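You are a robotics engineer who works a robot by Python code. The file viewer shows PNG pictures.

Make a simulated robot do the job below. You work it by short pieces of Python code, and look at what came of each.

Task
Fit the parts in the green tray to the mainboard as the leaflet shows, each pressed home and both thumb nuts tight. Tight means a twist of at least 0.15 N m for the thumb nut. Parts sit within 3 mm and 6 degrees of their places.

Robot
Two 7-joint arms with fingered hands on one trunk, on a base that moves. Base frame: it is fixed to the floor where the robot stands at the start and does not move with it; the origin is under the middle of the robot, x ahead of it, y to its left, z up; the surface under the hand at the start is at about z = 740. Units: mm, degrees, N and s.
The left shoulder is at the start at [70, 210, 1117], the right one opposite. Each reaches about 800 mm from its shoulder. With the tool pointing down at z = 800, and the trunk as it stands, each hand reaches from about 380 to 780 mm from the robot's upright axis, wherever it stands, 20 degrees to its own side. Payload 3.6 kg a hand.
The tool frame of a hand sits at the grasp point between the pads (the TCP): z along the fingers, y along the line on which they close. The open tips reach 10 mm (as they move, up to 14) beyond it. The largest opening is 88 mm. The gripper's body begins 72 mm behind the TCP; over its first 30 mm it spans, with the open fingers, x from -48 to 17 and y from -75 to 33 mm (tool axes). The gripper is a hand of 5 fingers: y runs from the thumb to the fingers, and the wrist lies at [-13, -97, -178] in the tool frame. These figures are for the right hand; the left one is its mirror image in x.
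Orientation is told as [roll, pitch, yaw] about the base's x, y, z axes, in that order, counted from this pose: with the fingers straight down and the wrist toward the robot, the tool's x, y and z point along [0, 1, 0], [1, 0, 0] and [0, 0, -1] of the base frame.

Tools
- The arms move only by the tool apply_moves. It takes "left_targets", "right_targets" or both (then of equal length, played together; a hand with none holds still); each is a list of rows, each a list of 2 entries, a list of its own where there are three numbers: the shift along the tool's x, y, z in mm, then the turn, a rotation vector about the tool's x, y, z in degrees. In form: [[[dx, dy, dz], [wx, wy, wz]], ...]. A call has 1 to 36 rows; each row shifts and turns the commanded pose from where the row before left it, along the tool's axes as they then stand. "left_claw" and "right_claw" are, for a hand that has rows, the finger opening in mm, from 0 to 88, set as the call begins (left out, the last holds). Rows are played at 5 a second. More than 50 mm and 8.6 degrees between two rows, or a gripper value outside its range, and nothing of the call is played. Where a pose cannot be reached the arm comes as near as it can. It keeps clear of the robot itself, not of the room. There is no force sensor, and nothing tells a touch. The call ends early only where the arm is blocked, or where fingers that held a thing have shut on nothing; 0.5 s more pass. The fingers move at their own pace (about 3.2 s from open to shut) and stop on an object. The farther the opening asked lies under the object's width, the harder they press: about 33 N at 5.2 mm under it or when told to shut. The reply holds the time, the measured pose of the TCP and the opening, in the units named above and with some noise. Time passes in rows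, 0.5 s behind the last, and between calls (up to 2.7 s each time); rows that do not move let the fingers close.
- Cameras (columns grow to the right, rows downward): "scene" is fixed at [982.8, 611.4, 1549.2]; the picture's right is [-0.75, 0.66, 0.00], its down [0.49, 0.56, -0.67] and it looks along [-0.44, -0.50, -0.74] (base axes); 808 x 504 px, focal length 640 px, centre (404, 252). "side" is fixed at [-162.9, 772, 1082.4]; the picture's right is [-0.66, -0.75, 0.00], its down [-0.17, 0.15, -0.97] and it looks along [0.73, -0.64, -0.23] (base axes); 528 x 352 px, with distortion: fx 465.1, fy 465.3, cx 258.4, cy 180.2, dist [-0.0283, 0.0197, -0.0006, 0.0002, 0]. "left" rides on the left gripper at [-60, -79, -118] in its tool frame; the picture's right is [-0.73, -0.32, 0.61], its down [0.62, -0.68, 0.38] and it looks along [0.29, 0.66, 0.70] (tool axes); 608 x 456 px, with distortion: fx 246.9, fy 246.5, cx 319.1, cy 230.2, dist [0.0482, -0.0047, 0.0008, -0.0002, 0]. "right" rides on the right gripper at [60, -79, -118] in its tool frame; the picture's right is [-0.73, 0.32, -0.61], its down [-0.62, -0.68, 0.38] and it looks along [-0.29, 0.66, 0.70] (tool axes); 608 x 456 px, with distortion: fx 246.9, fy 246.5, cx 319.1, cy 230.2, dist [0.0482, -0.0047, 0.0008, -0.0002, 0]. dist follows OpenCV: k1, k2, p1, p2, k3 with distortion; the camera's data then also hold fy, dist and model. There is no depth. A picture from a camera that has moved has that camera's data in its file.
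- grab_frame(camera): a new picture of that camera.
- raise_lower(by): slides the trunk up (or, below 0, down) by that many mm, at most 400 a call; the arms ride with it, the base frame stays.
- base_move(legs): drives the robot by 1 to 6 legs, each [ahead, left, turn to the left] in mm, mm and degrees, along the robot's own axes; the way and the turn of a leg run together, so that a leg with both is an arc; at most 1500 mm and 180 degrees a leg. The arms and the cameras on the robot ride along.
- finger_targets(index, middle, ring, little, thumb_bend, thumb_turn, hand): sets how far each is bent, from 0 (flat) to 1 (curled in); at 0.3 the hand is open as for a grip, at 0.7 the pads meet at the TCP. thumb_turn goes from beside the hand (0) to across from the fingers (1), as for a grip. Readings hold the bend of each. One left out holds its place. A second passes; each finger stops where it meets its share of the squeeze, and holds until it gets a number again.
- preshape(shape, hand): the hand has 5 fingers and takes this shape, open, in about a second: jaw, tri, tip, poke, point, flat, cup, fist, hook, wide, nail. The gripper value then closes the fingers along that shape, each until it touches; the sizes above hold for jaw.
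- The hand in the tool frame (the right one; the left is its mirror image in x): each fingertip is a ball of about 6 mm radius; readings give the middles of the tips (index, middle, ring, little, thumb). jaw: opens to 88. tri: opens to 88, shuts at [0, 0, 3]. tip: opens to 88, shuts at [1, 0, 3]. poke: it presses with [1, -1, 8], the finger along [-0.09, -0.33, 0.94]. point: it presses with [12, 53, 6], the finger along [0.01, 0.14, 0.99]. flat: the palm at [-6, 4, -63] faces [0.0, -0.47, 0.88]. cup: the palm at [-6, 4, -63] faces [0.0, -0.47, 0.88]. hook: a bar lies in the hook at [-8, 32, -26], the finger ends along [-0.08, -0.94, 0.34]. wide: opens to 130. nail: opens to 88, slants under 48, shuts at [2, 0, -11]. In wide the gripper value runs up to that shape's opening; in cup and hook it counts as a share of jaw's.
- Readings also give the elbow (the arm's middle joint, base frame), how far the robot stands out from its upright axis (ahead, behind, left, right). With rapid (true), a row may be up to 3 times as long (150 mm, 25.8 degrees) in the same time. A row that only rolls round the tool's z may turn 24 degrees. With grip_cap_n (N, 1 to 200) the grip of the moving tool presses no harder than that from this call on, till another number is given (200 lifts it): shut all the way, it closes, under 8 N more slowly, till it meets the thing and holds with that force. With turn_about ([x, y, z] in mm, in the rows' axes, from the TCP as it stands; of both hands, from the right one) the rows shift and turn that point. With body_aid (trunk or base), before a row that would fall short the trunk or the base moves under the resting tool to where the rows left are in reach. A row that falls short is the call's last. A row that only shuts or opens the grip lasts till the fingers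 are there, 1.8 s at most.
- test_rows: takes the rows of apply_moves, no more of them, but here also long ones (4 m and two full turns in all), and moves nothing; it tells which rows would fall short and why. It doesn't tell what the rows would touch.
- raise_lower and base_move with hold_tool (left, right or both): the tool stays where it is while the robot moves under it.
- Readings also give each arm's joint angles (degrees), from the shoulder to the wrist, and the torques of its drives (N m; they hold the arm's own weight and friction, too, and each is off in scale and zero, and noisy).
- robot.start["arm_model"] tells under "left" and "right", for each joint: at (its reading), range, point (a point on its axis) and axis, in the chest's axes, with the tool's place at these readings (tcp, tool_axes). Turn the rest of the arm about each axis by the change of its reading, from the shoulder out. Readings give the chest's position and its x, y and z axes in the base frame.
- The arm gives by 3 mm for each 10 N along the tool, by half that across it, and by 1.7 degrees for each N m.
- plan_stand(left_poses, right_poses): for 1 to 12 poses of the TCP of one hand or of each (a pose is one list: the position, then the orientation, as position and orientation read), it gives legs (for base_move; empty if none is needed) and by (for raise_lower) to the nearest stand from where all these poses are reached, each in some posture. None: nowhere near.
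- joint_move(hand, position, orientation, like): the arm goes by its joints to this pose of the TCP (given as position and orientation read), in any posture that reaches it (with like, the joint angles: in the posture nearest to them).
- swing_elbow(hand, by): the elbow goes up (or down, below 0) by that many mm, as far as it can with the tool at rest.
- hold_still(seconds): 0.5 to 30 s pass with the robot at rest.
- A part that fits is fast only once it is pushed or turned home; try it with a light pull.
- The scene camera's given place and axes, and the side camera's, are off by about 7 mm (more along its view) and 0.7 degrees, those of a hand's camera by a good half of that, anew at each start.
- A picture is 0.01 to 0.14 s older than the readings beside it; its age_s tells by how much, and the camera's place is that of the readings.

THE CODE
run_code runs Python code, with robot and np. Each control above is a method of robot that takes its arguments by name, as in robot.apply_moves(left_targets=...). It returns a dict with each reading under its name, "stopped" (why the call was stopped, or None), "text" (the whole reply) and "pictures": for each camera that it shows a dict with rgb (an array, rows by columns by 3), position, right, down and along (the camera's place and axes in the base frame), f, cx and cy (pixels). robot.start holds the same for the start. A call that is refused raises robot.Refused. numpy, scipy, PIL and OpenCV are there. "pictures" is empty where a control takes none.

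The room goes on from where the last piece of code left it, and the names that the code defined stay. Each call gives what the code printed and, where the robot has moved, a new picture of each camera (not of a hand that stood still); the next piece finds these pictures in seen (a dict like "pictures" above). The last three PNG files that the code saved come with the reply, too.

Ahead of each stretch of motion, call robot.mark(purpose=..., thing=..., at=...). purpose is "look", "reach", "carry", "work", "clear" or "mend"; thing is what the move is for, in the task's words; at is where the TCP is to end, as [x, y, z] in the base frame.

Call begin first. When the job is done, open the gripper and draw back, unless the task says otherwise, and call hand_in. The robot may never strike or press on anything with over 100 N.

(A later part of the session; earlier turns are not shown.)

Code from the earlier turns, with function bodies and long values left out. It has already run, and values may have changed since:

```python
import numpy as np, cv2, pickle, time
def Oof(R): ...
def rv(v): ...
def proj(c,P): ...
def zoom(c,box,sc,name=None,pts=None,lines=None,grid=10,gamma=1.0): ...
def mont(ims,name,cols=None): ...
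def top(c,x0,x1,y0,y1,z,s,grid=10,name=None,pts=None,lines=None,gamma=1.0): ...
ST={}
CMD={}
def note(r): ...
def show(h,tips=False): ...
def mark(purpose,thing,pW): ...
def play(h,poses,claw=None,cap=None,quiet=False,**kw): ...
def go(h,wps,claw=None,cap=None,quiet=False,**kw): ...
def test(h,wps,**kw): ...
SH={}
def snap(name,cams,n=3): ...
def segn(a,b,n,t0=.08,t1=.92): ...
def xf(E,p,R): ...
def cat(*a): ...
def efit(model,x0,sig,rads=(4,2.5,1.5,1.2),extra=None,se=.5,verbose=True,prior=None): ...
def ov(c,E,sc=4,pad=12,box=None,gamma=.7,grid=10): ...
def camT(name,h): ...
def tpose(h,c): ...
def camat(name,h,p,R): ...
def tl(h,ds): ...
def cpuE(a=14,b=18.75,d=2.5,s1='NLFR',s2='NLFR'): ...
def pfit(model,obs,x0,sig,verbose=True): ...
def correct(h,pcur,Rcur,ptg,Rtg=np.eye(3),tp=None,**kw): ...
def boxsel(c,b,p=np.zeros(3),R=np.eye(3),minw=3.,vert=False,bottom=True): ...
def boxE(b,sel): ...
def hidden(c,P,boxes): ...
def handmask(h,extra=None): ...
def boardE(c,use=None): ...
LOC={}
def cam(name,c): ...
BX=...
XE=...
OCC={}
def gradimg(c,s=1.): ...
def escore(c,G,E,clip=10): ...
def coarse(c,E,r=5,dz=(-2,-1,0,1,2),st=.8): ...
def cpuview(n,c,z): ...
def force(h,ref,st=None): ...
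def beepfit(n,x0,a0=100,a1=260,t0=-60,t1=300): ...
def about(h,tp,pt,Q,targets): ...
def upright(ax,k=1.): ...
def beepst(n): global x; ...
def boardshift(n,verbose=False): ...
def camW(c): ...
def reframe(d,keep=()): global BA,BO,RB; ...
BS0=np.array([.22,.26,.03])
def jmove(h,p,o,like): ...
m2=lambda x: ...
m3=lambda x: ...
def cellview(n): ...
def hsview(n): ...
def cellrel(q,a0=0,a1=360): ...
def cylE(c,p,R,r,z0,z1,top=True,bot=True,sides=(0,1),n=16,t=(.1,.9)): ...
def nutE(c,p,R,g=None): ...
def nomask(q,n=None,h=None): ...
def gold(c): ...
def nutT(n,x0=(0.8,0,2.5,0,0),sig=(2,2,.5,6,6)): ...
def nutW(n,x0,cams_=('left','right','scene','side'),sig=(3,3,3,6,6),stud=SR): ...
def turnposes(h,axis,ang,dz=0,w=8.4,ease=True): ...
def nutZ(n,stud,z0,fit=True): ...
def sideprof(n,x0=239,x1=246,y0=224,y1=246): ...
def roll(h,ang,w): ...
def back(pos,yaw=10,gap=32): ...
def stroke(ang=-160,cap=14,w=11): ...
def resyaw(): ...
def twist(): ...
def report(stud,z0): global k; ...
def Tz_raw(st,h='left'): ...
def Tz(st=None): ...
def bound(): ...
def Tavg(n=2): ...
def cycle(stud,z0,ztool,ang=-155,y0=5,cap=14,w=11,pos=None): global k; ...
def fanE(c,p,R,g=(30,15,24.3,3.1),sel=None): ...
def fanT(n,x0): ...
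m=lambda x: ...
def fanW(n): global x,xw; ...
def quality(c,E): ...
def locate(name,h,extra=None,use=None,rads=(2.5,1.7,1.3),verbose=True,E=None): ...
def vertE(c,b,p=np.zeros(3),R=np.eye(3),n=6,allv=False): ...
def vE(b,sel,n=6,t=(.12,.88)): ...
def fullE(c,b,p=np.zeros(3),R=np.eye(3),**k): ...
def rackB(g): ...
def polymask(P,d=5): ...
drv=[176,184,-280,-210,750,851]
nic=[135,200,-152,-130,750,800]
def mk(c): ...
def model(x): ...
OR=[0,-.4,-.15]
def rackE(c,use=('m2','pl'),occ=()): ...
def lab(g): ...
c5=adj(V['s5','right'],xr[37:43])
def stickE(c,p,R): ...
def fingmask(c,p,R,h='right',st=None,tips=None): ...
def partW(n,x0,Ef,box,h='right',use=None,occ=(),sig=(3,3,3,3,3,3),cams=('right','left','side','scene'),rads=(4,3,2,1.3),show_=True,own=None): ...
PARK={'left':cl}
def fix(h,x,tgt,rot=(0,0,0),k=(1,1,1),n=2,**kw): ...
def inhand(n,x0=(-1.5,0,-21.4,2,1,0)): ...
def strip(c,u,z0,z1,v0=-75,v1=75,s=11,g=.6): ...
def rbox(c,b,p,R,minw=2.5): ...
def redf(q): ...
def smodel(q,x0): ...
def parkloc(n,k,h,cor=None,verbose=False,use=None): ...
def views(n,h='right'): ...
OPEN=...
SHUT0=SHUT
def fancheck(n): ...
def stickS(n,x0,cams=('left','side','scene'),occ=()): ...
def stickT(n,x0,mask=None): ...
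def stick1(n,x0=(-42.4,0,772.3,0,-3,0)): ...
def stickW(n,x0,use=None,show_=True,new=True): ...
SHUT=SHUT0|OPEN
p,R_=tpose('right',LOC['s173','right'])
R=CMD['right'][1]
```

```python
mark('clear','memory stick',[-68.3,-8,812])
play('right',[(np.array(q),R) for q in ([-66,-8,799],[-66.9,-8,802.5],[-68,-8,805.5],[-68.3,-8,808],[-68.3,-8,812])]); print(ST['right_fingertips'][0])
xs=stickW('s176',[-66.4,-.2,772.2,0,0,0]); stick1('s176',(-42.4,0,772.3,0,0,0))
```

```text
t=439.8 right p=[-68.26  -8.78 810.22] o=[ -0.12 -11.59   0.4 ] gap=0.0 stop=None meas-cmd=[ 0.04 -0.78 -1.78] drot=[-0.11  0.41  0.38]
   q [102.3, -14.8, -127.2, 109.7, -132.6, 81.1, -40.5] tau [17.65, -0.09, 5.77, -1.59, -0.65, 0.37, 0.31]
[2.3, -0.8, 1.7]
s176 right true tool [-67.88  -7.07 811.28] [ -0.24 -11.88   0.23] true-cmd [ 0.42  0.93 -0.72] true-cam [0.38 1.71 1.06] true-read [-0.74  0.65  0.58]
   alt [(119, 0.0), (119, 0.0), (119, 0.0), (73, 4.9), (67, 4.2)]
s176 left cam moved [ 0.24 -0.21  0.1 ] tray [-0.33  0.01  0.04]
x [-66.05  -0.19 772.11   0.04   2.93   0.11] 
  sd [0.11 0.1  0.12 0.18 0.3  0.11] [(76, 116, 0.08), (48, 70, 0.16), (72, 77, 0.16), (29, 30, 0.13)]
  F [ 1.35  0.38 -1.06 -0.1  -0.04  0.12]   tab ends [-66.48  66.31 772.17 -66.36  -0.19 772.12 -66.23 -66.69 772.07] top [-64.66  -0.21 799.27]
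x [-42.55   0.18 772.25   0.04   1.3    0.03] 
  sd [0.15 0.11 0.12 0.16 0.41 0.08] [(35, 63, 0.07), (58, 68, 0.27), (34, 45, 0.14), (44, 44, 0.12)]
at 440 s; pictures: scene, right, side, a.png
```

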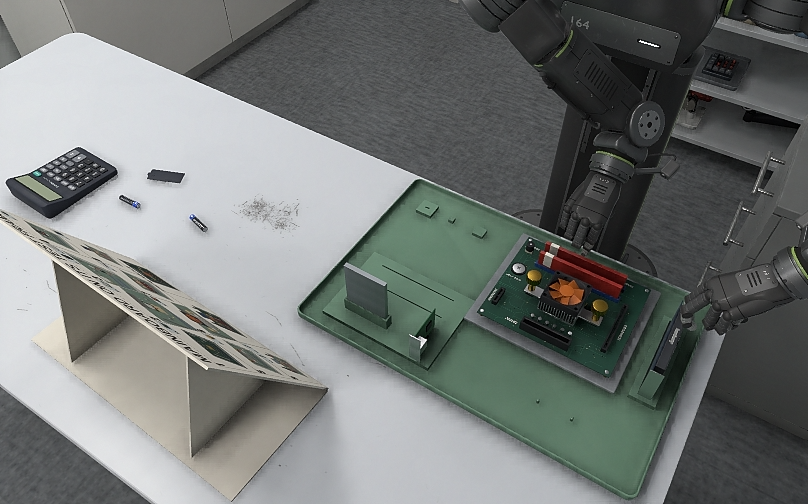

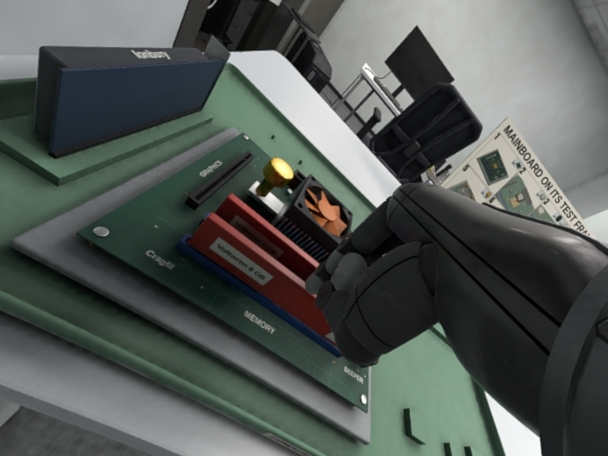

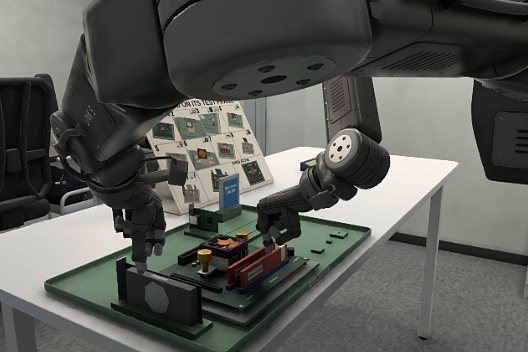

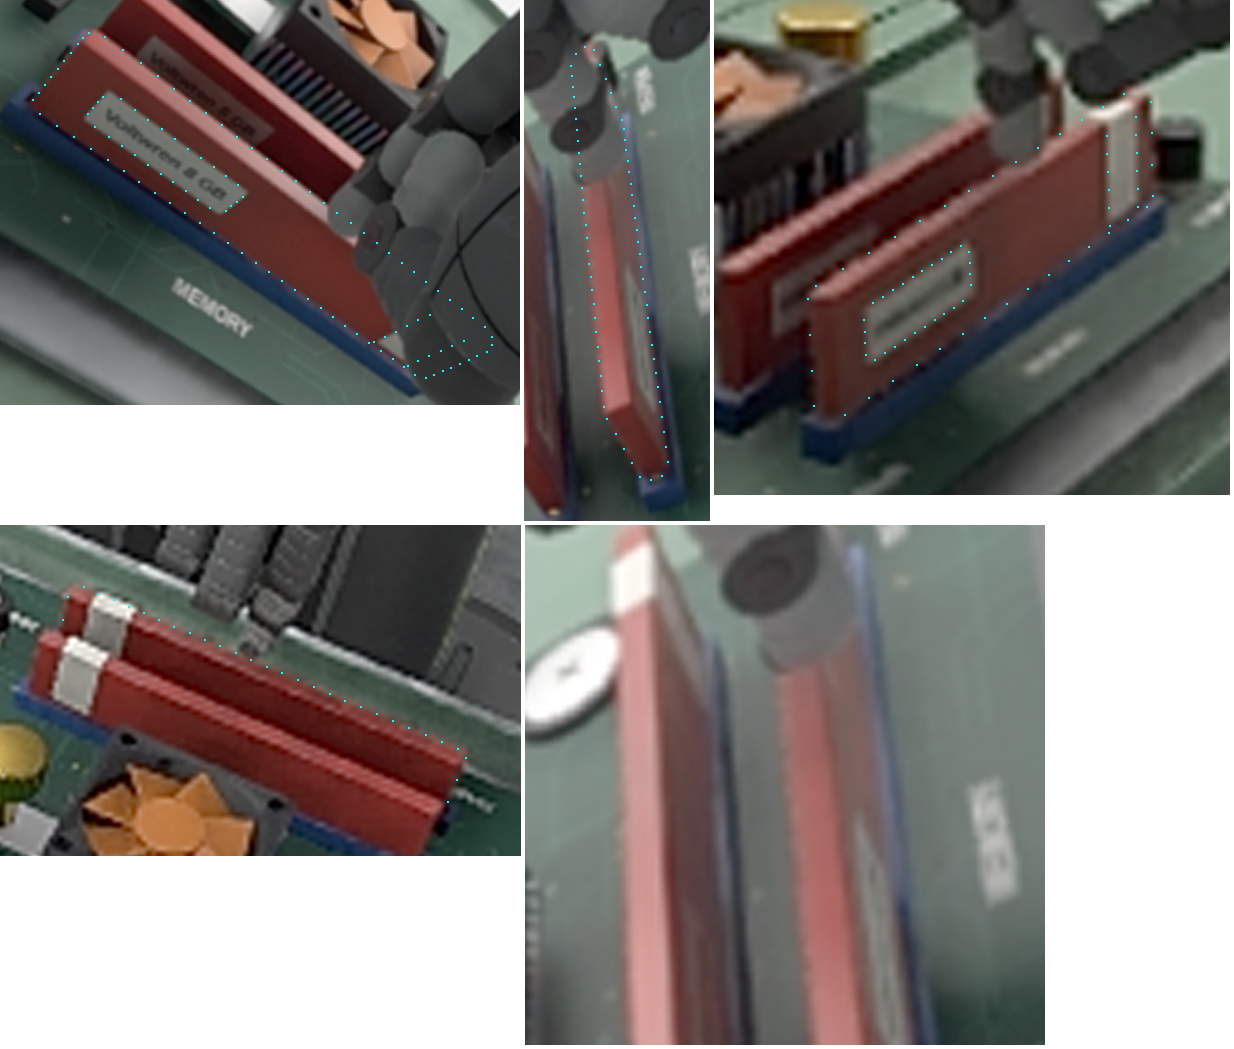

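```python
OCC['m1']=[-45.6,-38.8,-66.5,66.5,772,799.5]; OCC['m2']=[-69.3,-61.6,-66.5,66.5,772,799.5]
XE['ram']=cat(segn([-70.4,70,772.1],[-70.4,-70.2,772.1],24),segn([-70.4,70,764.4],[-70.4,-70.2,764.4],24)); RBX=BX.pop('rb'); XE.pop('ram')
DB=[-3.5,3.5,-35,35,-100,0]; xd=np.array([179.8,-245.2,851,0,0,0])
def infront(c,E,k=.5): return ((E[:,0]-c['position'])@c['along'])>k*np.linalg.norm(E[:,0]-c['position'],axis=1)
ims=[]
for n,h in [('s176','scene'),('s170','side'),('s111','right'),('s113','right'),('s32','left'),('s5','right')]:
    c=nomask(cam(n,h)) if n!='s5' else nomask(c5); E=xf(rbox(c,DB,xd[:3],np.eye(3))(DB,.3,True),xd[:3],np.eye(3)); E=E[infront(c,E)]; uv=proj(c,E[:,0]); w=max(np.ptp(uv[:,0].clip(0,608)),np.ptp(uv[:,1].clip(0,456)))+24; ims.append(ov(c,E,min(560/w,9),grid=10))
mont(ims,'a.png',3)
print([k for k in LOC if int(''.join(ch for ch in k[0] if ch.isdigit()))<60])
mont([top(nomask(cam(n,h)),62,92,-45,45,779.9,10,grid=5,gamma=.45) for n,h in [('s1','right'),('s176','scene'),('s176','left'),('s22','right')]],'b.png',2)
```

```text
[('s8', 'right'), ('s9', 'right'), ('s10', 'right'), ('s11', 'right'), ('s12', 'right'), ('s17', 'right'), ('s18', 'right'), ('s19', 'right'), ('s20', 'right'), ('s21', 'right'), ('s27', 'left'), ('s27', 'right'), ('s22', 'right'), ('s28', 'left'), ('s29', 'left'), ('s30', 'left'), ('s31', 'left'), ('s32', 'left'), ('s36', 'left'), ('s37', 'left'), ('s38', 'left'), ('s39', 'left'), ('s43', 'left'), ('s44', 'left'), ('s45', 'left'), ('s46', 'left'), ('s47', 'left'), ('s48', 'left'), ('s49', 'left'), ('s50', 'left'), ('s51', 'left'), ('s52', 'left'), ('b53', 'left'), ('s53', 'left'), ('b54', 'left'), ('s54', 'left'), ('b55', 'left'), ('s55', 'left'), ('b56', 'left'), ('s56', 'left'), ('b57', 'left'), ('s57', 'left'), ('s58', 'left'),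 ('b59', 'left'), ('s59', 'left')]
at 440 s; pictures: a.png, b.png
```

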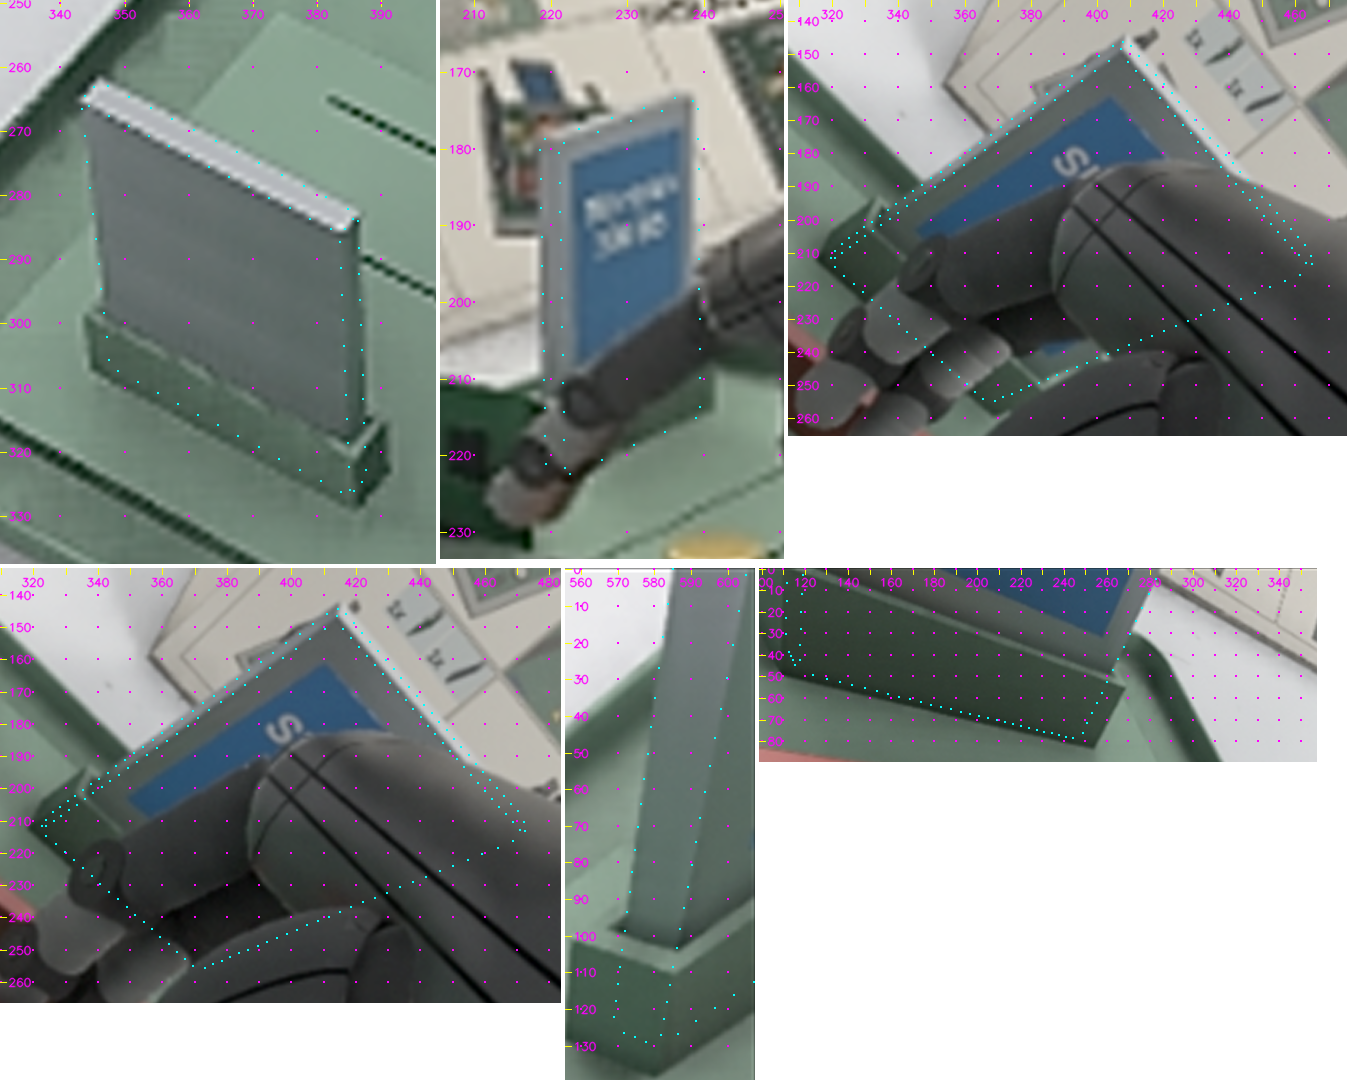

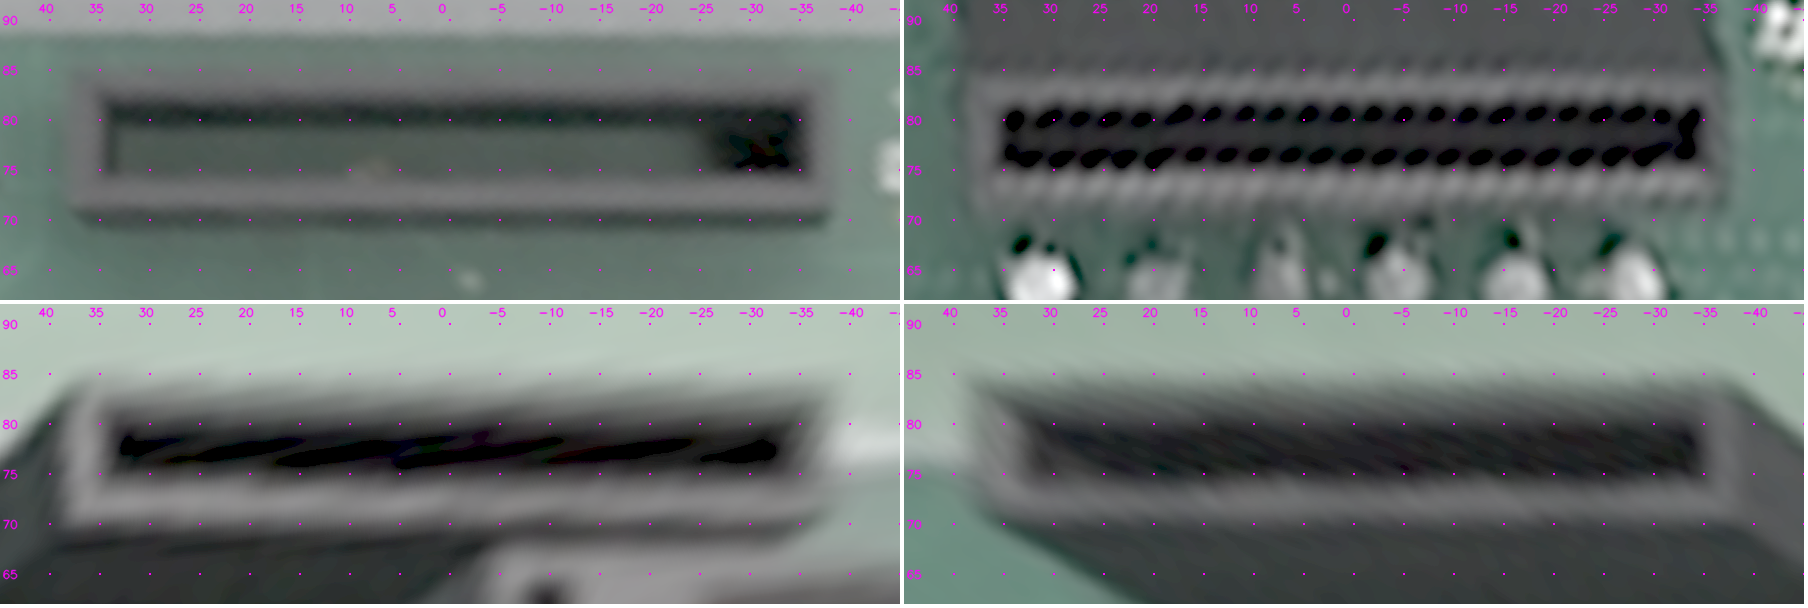

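```python
mark('reach','drive',[180.3,-246.3,871])
go('right',[([-60,-15,835],[0,-10,0]),([150,-215,885],OR),([180.3,-246.3,871],OR)],rnd=30,quiet=True)
note(robot.preshape(shape='tri',hand='right')); show('right',True)
snap('s177',['right','left','scene','side']); print(boardshift('s177')-BS0)
```

```text
t=443.4 right p=[ 180.37 -244.81  869.53] o=[-0.04 -0.06 -0.14] gap=79.4 stop=None meas-cmd=[ 0.07  1.49 -1.47] drot=[-0.03  0.34  0.01]
   q [102.9, 25.8, -124.2, 81.1, -112.1, 44.7, -108.4] tau [24.1, -2.07, 6.85, -2.98, -0.72, -0.2, 0.27]
   tips [[6.9, 46.7, 2.5], [-8.0, 45.4, 2.9], [-20.8, -5.7, -46.0], [-30.8, -7.7, -51.7], [0.5, -46.7, 2.2]] bend [0.32, 0.34, 0.95, 0.96, 0.35, 0.98]
[-0.27  0.05  0.03]
at 444 s; pictures: scene, right, side
```

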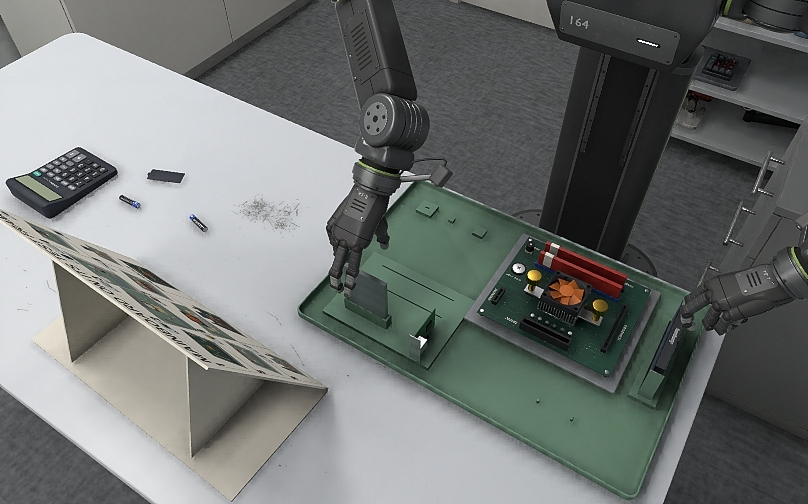

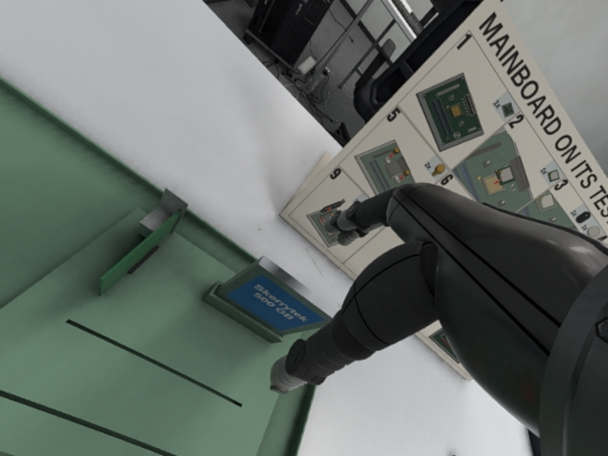

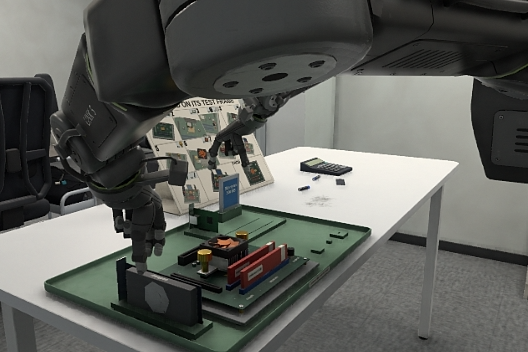

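```python
import os
import types
names=[k for k,v in globals().items() if isinstance(v,types.FunctionType)]
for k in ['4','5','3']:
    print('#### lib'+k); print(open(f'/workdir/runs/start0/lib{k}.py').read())
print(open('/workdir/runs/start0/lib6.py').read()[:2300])
mont([zoom(SH['s177']['right'],(0,0,608,456),2,grid=50,gamma=.7)],'a.png')
print(list(SH['s177'].keys()), xd, DB, drv, nic)
```

```text
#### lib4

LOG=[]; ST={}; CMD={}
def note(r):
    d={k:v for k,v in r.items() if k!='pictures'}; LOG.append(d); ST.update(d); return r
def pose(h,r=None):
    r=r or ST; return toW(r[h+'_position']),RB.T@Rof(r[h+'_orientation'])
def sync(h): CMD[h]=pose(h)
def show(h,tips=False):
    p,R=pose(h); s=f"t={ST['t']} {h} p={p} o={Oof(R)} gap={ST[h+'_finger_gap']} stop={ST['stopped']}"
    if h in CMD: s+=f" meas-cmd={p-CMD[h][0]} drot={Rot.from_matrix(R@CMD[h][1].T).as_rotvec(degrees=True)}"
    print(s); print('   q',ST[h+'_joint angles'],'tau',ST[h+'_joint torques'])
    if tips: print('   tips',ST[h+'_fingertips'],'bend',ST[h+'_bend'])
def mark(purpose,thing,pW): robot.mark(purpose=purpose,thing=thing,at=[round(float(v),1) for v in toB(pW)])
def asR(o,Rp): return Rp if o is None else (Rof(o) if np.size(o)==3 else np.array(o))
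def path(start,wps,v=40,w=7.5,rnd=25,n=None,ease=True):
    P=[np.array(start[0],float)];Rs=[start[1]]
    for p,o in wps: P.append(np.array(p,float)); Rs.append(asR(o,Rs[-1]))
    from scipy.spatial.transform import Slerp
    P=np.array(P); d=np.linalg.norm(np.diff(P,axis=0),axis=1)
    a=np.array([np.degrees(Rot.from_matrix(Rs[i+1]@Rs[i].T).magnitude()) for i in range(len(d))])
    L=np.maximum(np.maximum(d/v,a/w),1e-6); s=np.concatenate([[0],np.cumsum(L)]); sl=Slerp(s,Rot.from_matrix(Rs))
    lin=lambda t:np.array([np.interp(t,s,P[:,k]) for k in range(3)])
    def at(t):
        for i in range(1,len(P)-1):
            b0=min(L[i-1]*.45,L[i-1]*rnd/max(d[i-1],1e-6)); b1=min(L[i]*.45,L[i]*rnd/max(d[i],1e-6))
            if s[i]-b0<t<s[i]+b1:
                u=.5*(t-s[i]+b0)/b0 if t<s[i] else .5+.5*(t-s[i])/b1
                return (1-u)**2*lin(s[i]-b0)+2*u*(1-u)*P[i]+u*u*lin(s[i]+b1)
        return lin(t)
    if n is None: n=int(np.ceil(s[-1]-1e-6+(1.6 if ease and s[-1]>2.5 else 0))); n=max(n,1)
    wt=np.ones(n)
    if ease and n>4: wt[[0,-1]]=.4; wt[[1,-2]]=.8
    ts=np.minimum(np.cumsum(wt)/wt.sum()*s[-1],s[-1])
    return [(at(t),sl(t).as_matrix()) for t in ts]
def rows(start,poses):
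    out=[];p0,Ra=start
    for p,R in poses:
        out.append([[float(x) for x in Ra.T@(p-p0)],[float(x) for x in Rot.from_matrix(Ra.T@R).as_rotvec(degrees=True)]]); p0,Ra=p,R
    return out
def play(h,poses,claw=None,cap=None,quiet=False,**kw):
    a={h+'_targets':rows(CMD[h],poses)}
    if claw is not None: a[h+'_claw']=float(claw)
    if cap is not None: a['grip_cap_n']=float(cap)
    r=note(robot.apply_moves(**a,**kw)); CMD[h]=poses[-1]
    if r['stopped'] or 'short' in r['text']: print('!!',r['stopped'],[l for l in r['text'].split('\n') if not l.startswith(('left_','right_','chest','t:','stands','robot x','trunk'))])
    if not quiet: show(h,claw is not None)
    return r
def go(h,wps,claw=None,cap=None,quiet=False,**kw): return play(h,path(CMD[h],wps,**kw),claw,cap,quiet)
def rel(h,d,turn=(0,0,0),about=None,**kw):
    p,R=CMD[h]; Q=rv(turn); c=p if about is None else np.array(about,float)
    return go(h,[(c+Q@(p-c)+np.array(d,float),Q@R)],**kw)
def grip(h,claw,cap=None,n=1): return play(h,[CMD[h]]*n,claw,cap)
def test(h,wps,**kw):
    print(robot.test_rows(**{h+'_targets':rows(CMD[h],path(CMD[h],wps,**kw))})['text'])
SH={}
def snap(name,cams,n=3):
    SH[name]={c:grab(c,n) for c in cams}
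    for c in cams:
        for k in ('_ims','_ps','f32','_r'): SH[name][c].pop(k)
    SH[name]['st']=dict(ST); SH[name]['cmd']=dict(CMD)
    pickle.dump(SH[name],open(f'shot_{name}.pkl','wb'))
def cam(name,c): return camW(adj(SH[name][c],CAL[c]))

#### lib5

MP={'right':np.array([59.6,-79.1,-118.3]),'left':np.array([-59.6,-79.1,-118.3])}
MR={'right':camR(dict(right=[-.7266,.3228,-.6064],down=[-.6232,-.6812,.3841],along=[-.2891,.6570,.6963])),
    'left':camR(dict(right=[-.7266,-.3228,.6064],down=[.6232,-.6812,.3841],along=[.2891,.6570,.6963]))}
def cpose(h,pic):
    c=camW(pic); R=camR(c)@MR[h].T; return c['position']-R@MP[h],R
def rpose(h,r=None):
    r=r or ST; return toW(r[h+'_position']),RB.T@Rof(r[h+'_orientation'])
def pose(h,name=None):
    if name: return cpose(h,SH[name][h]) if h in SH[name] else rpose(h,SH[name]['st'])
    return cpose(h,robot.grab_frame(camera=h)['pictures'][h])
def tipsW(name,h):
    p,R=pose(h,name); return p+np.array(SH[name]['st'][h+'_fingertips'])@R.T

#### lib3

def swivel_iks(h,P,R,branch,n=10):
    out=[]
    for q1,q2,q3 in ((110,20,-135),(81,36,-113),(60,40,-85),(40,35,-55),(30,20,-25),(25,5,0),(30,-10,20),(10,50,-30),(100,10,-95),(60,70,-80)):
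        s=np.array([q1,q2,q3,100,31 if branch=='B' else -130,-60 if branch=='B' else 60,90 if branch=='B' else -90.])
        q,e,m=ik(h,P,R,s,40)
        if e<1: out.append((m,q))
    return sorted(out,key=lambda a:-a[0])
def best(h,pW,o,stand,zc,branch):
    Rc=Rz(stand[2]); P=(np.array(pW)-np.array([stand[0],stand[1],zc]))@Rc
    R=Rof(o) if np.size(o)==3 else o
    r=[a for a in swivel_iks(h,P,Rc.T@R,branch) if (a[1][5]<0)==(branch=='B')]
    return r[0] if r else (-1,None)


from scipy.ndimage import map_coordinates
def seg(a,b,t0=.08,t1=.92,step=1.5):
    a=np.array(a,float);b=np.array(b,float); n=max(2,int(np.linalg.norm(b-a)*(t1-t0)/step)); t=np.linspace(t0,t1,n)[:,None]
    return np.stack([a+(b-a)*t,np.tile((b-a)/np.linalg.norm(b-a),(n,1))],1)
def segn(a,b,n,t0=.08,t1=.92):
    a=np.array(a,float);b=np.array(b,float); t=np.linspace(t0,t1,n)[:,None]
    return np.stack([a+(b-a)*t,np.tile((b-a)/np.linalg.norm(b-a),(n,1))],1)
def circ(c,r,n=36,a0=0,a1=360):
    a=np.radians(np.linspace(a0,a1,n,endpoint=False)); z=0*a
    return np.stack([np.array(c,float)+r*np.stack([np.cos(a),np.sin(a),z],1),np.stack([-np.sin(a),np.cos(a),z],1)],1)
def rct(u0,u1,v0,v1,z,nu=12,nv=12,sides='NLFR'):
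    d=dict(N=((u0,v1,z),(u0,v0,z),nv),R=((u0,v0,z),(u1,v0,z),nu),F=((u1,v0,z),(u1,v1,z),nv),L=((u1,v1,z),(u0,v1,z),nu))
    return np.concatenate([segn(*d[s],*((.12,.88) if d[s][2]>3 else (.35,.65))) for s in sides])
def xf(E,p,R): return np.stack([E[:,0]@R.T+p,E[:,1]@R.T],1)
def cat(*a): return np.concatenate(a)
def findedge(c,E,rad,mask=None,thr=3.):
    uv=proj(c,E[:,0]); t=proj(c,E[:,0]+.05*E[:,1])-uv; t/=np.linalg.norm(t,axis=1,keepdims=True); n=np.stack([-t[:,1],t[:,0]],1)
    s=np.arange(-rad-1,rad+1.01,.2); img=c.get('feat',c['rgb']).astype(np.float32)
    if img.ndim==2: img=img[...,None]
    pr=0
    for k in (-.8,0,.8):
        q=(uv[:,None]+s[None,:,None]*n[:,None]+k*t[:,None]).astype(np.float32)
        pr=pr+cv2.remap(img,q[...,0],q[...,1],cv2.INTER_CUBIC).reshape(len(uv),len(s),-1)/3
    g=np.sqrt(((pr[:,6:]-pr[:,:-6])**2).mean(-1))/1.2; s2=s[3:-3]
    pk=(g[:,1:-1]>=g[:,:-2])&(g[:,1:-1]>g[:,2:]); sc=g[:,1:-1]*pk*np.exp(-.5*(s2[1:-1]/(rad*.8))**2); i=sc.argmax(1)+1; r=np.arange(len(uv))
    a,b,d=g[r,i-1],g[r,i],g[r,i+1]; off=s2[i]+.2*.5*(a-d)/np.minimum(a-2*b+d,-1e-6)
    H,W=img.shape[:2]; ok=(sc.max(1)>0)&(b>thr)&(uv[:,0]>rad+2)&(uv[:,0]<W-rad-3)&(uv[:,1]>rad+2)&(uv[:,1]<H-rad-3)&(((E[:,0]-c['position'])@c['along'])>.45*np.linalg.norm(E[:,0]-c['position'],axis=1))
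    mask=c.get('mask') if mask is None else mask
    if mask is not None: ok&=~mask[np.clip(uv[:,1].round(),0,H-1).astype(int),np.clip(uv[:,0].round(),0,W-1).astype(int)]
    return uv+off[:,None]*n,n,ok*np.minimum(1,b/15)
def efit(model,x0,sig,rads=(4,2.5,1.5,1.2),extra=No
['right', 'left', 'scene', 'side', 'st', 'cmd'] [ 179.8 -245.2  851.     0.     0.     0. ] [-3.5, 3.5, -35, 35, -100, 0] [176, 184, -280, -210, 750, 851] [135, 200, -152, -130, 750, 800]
at 444 s; pictures: a.png
```

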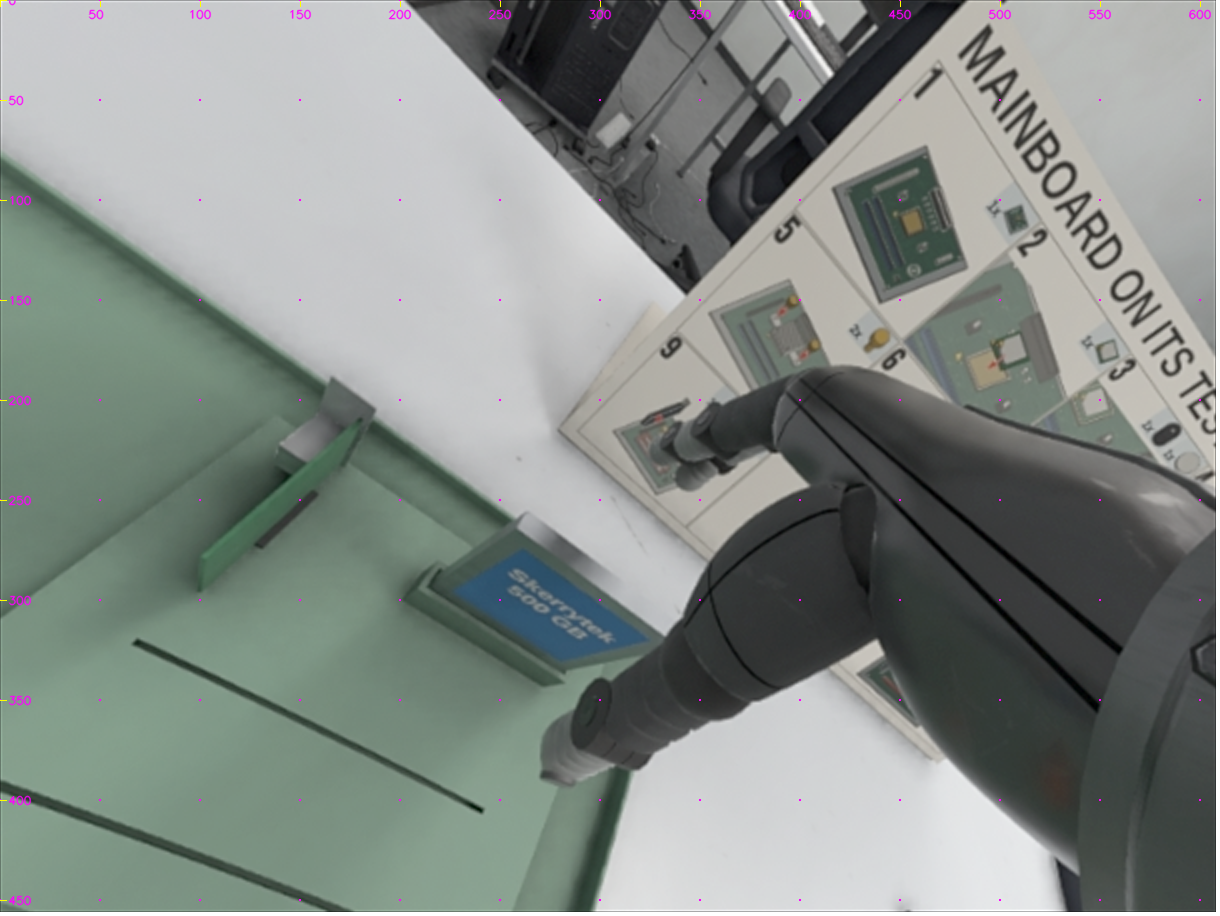

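```python
c=nomask(cam('s177','right')); p,R=tpose('right',c); print(p,Oof(R))
c['mask']=polymask([[330,316],[300,335],[268,368],[270,395],[330,392],[440,330],[520,456],[608,456],[608,220],[420,176],[330,210],[330,250]]) if False else None
m=np.zeros((456,608),np.uint8); cv2.fillPoly(m,[np.array([[326,316],[298,334],[266,368],[270,395],[330,392],[440,330],[520,456],[608,456],[608,220],[420,176],[330,210],[330,250],[345,280]],np.int32)],1); c['mask']=m>0
f=rbox(c,DB,xd[:3],np.eye(3))
def Ed(b=DB):
    E=f(b,.4,True); return E[E[:,0,2]>-76]
E=Ed()
x=efit(lambda x:[(c,xf(E,x[:3],rv(x[3:])))],xd,[3,3,3,2,2,2],rads=(6,4,2.5,1.5))
print((x[:3]-p)@R)
mont([ov(c,xf(E,x[:3],rv(x[3:])),6,box=(190,240,345,355))],'a.png')
```

```text
[ 180.37 -244.81  869.53] [-0.04 -0.06 -0.14]
x [ 178.99 -244.62  854.45   -0.23   -0.73   -0.19] 
  sd [0.72 0.29 1.29 0.38 0.73 0.31] [(73, 101, 0.08)]
[ 0.19 -1.4  15.08]
at 444 s; pictures: a.png
```

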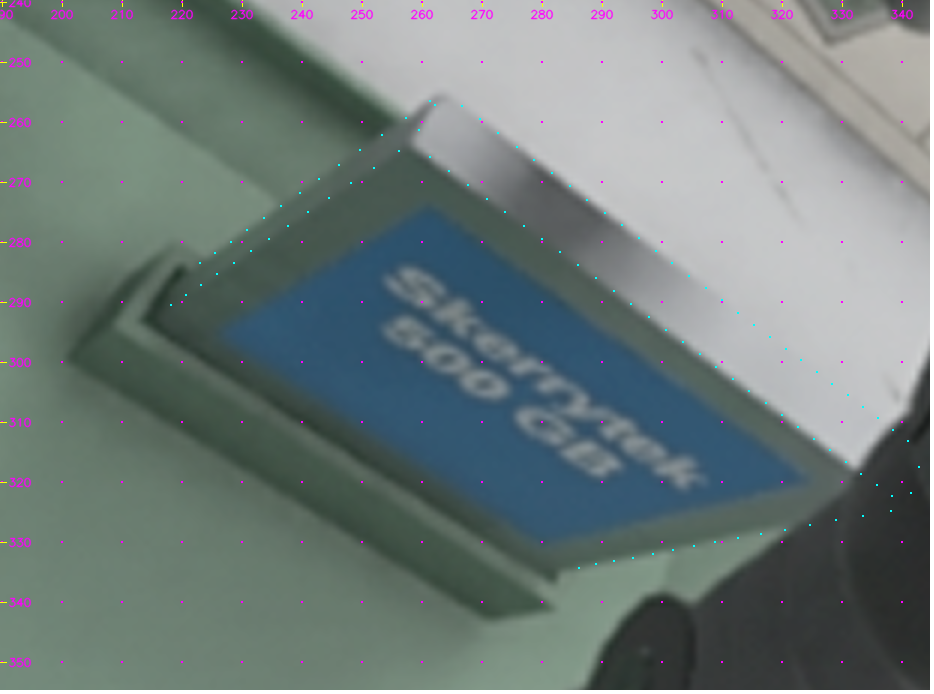

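```python
ims=[];M=[]
for n,k in (('s177','scene'),('s177','side'),('s177','left'),('s140','right'),('s111','right')):
    q=nomask(PARK['left'],n,k) if k=='left' else nomask(cam(n,k))
    E=rbox(q,DB,xd[:3],np.eye(3))(DB,.4,False); E=E[E[:,0,2]>-76]; E=xf(E,xd[:3]+[0,0,1],np.eye(3))
    uv=proj(q,E[:,0]); w=max(np.ptp(uv[:,0]),np.ptp(uv[:,1]))+24
    ims.append(ov(q,E,min(450/w,10),grid=0))
mont(ims,'a.png',3)
```

```text
at 444 s; pictures: a.png
```

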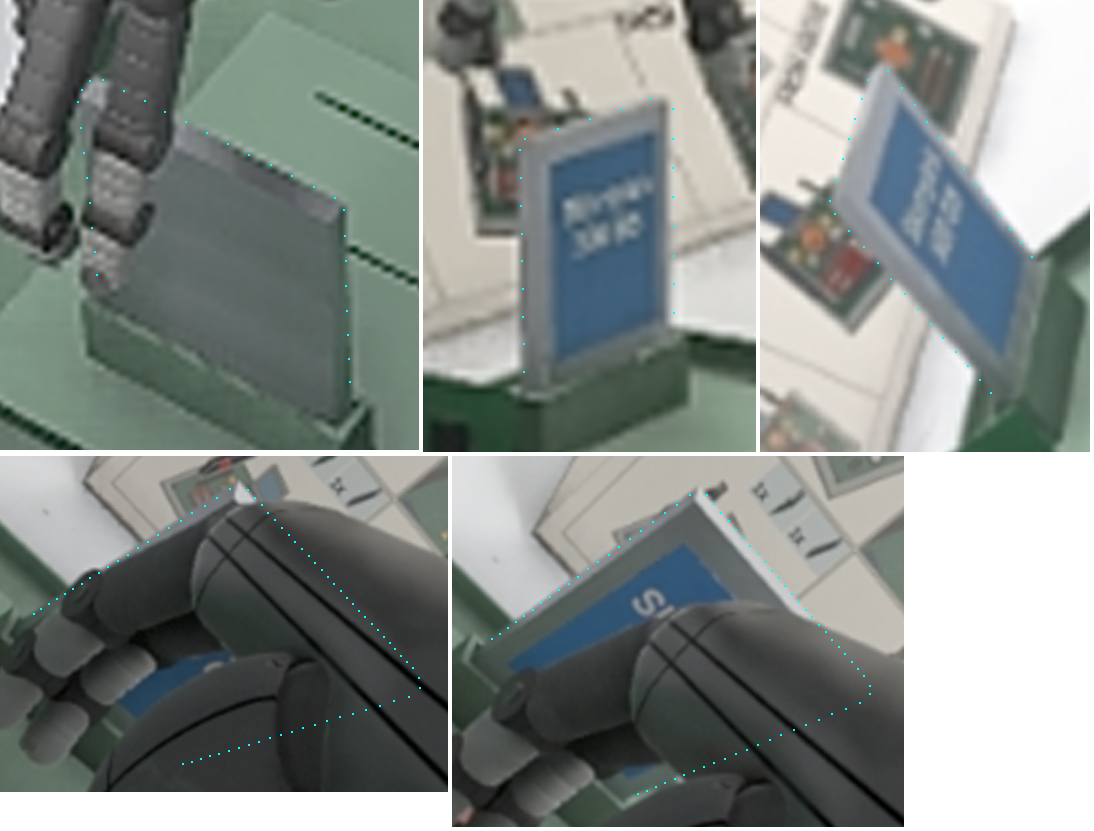

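```python
mark('reach','drive',[181,-245,840])
go('right',[([181.2,-246.5,841],OR)],claw=22,cap=18,n=7)
snap('s178',['right','scene','side','left'])
ref=dict(ST)
c=nomask(cam('s178','right')); p,R=tpose('right',c); print(p,Oof(R)); c['mask']=OPEN
f=rbox(c,DB,xd[:3],np.eye(3)); E=f(DB,.4,True); E=E[E[:,0,2]>-76]
x=efit(lambda x:[(c,xf(E,x[:3],rv(x[3:])))],xd+[0,0,1,0,0,0],[3,3,1,2,2,2],rads=(6,4,2.5,1.5))
print((x[:3]-p)@R)
mont([ov(c,xf(E,x[:3],rv(x[3:])),4,box=(190,170,450,380))],'a.png')
```

```text
t=445.5 right p=[ 183.66 -243.96  838.95] o=[-0.03 -0.09 -0.01] gap=20.8 stop=None meas-cmd=[ 2.46  2.54 -2.05] drot=[-0.03  0.31  0.14]
   q [99.3, 24.7, -124.8, 78.6, -115.1, 42.6, -106.5] tau [23.02, -0.93, 6.92, -3.33, -0.73, -0.15, 0.28]
   tips [[7.6, 16.6, 2.9], [-6.6, 16.5, 3.0], [-20.8, -5.7, -46.0], [-29.9, -7.3, -51.3], [-0.3, -15.8, 1.7]] bend [0.6, 0.6, 0.95, 0.96, 0.6, 1.0]
[ 183.62 -244.06  838.94] [-0.03 -0.08 -0.01]
x [ 180.86 -243.62  852.3     0.18    0.38    0.15] 
  sd [0.63 0.26 0.94 0.4  1.06 0.94] [(41, 114, 0.1)]
[  0.44  -2.74 -13.36]
at 446 s; pictures: scene, right, side, a.png
```

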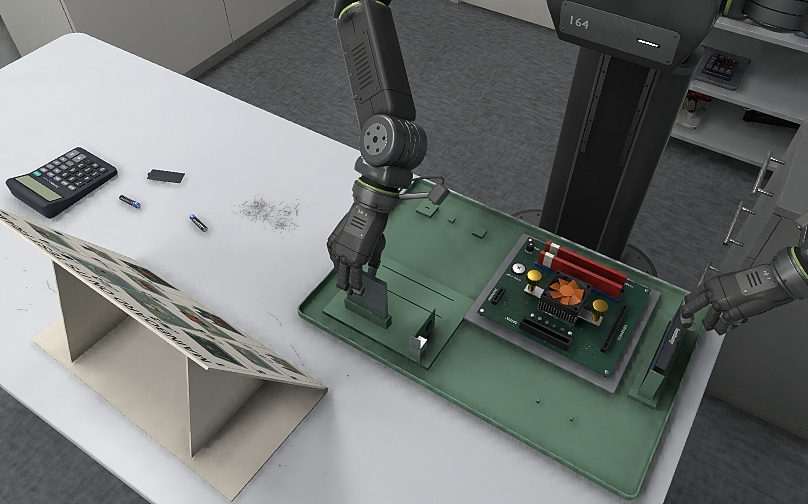

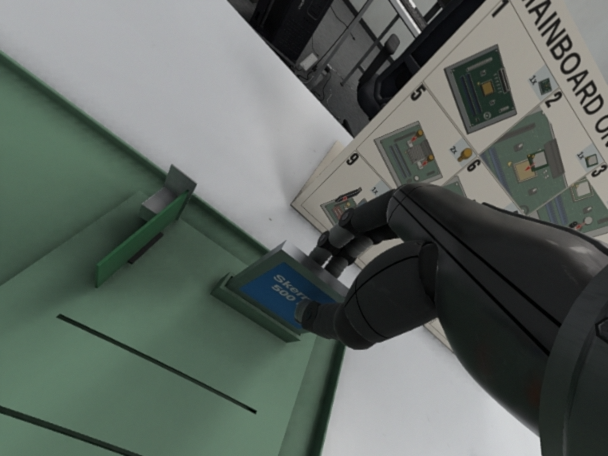

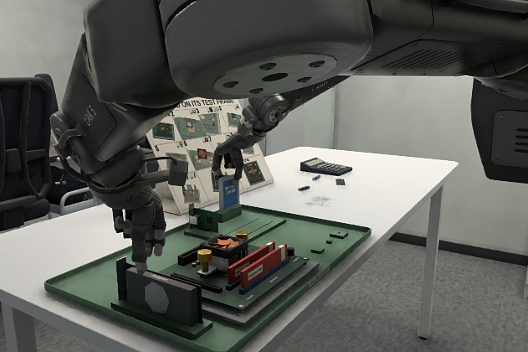

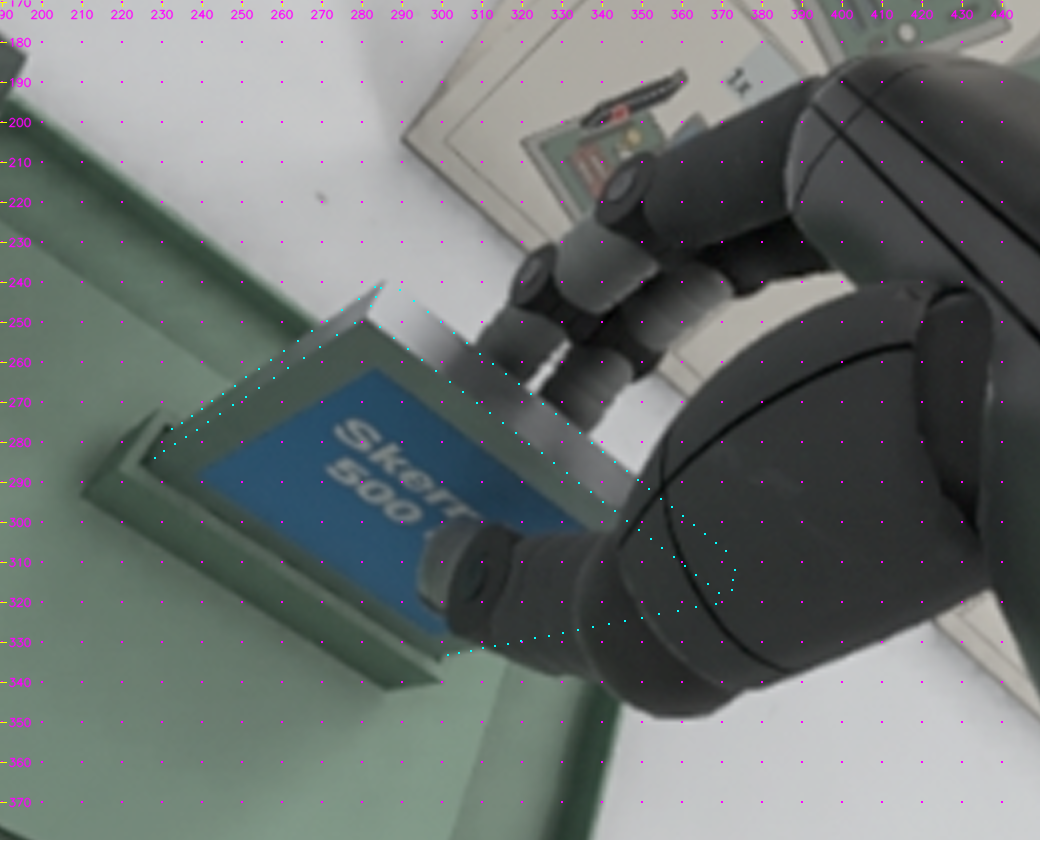

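```python
p,R=CMD['right']
play('right',[(p+[-1.2,0,0],R)]*5,claw=0,cap=20)
snap('s179',['right'])
def driveT(n,x0,zmin=-100,mask=None,show_=True):
    c=camT(n,'right'); c['mask']=SHUT if mask is None else mask
    x0=np.array(x0,float); f=rbox(c,DB,x0[:3],rv(x0[3:])); E=f(DB,.4,True); E=E[E[:,0,2]>zmin-.1]
    x=efit(lambda x:[(c,xf(E,x[:3],rv(x[3:])))],x0,[3,3,1,2,2,2],rads=(6,4,2.5,1.5))
    if show_: mont([ov(c,xf(E,x[:3],rv(x[3:])),4,box=(190,170,450,380))],'a.png')
    return x
xt=driveT('s179',[-2,0.4,13.4,0,0,0],-76); print(force('right',ref))
```

```text
t=447.4 right p=[ 180.76 -245.45  837.75] o=[-0.09 -0.11 -0.09] gap=1.9 stop=None meas-cmd=[ 0.76  1.05 -3.25] drot=[-0.09  0.29  0.06]
   q [99.2, 24.7, -124.8, 78.9, -115.4, 42.6, -106.1] tau [24.29, -1.06, 7.03, -2.1, -0.63, -0.05, 0.24]
   tips [[7.5, 5.9, 3.5], [-9.6, 5.1, 2.5], [-21.5, -6.2, -49.9], [-30.0, -7.6, -53.9], [0.0, -8.4, 2.2]] bend [0.7, 0.7, 0.97, 0.98, 0.68, 1.0]
x [-2.88 -0.35 13.51  2.66  0.16 -2.02] 
  sd [0.62 0.3  0.95 0.66 1.21 1.  ] [(39, 115, 0.53)]
[ 3.56  0.33 -2.91  0.03  0.04 -0.01]
at 447 s; pictures: scene, right, side, a.png
```

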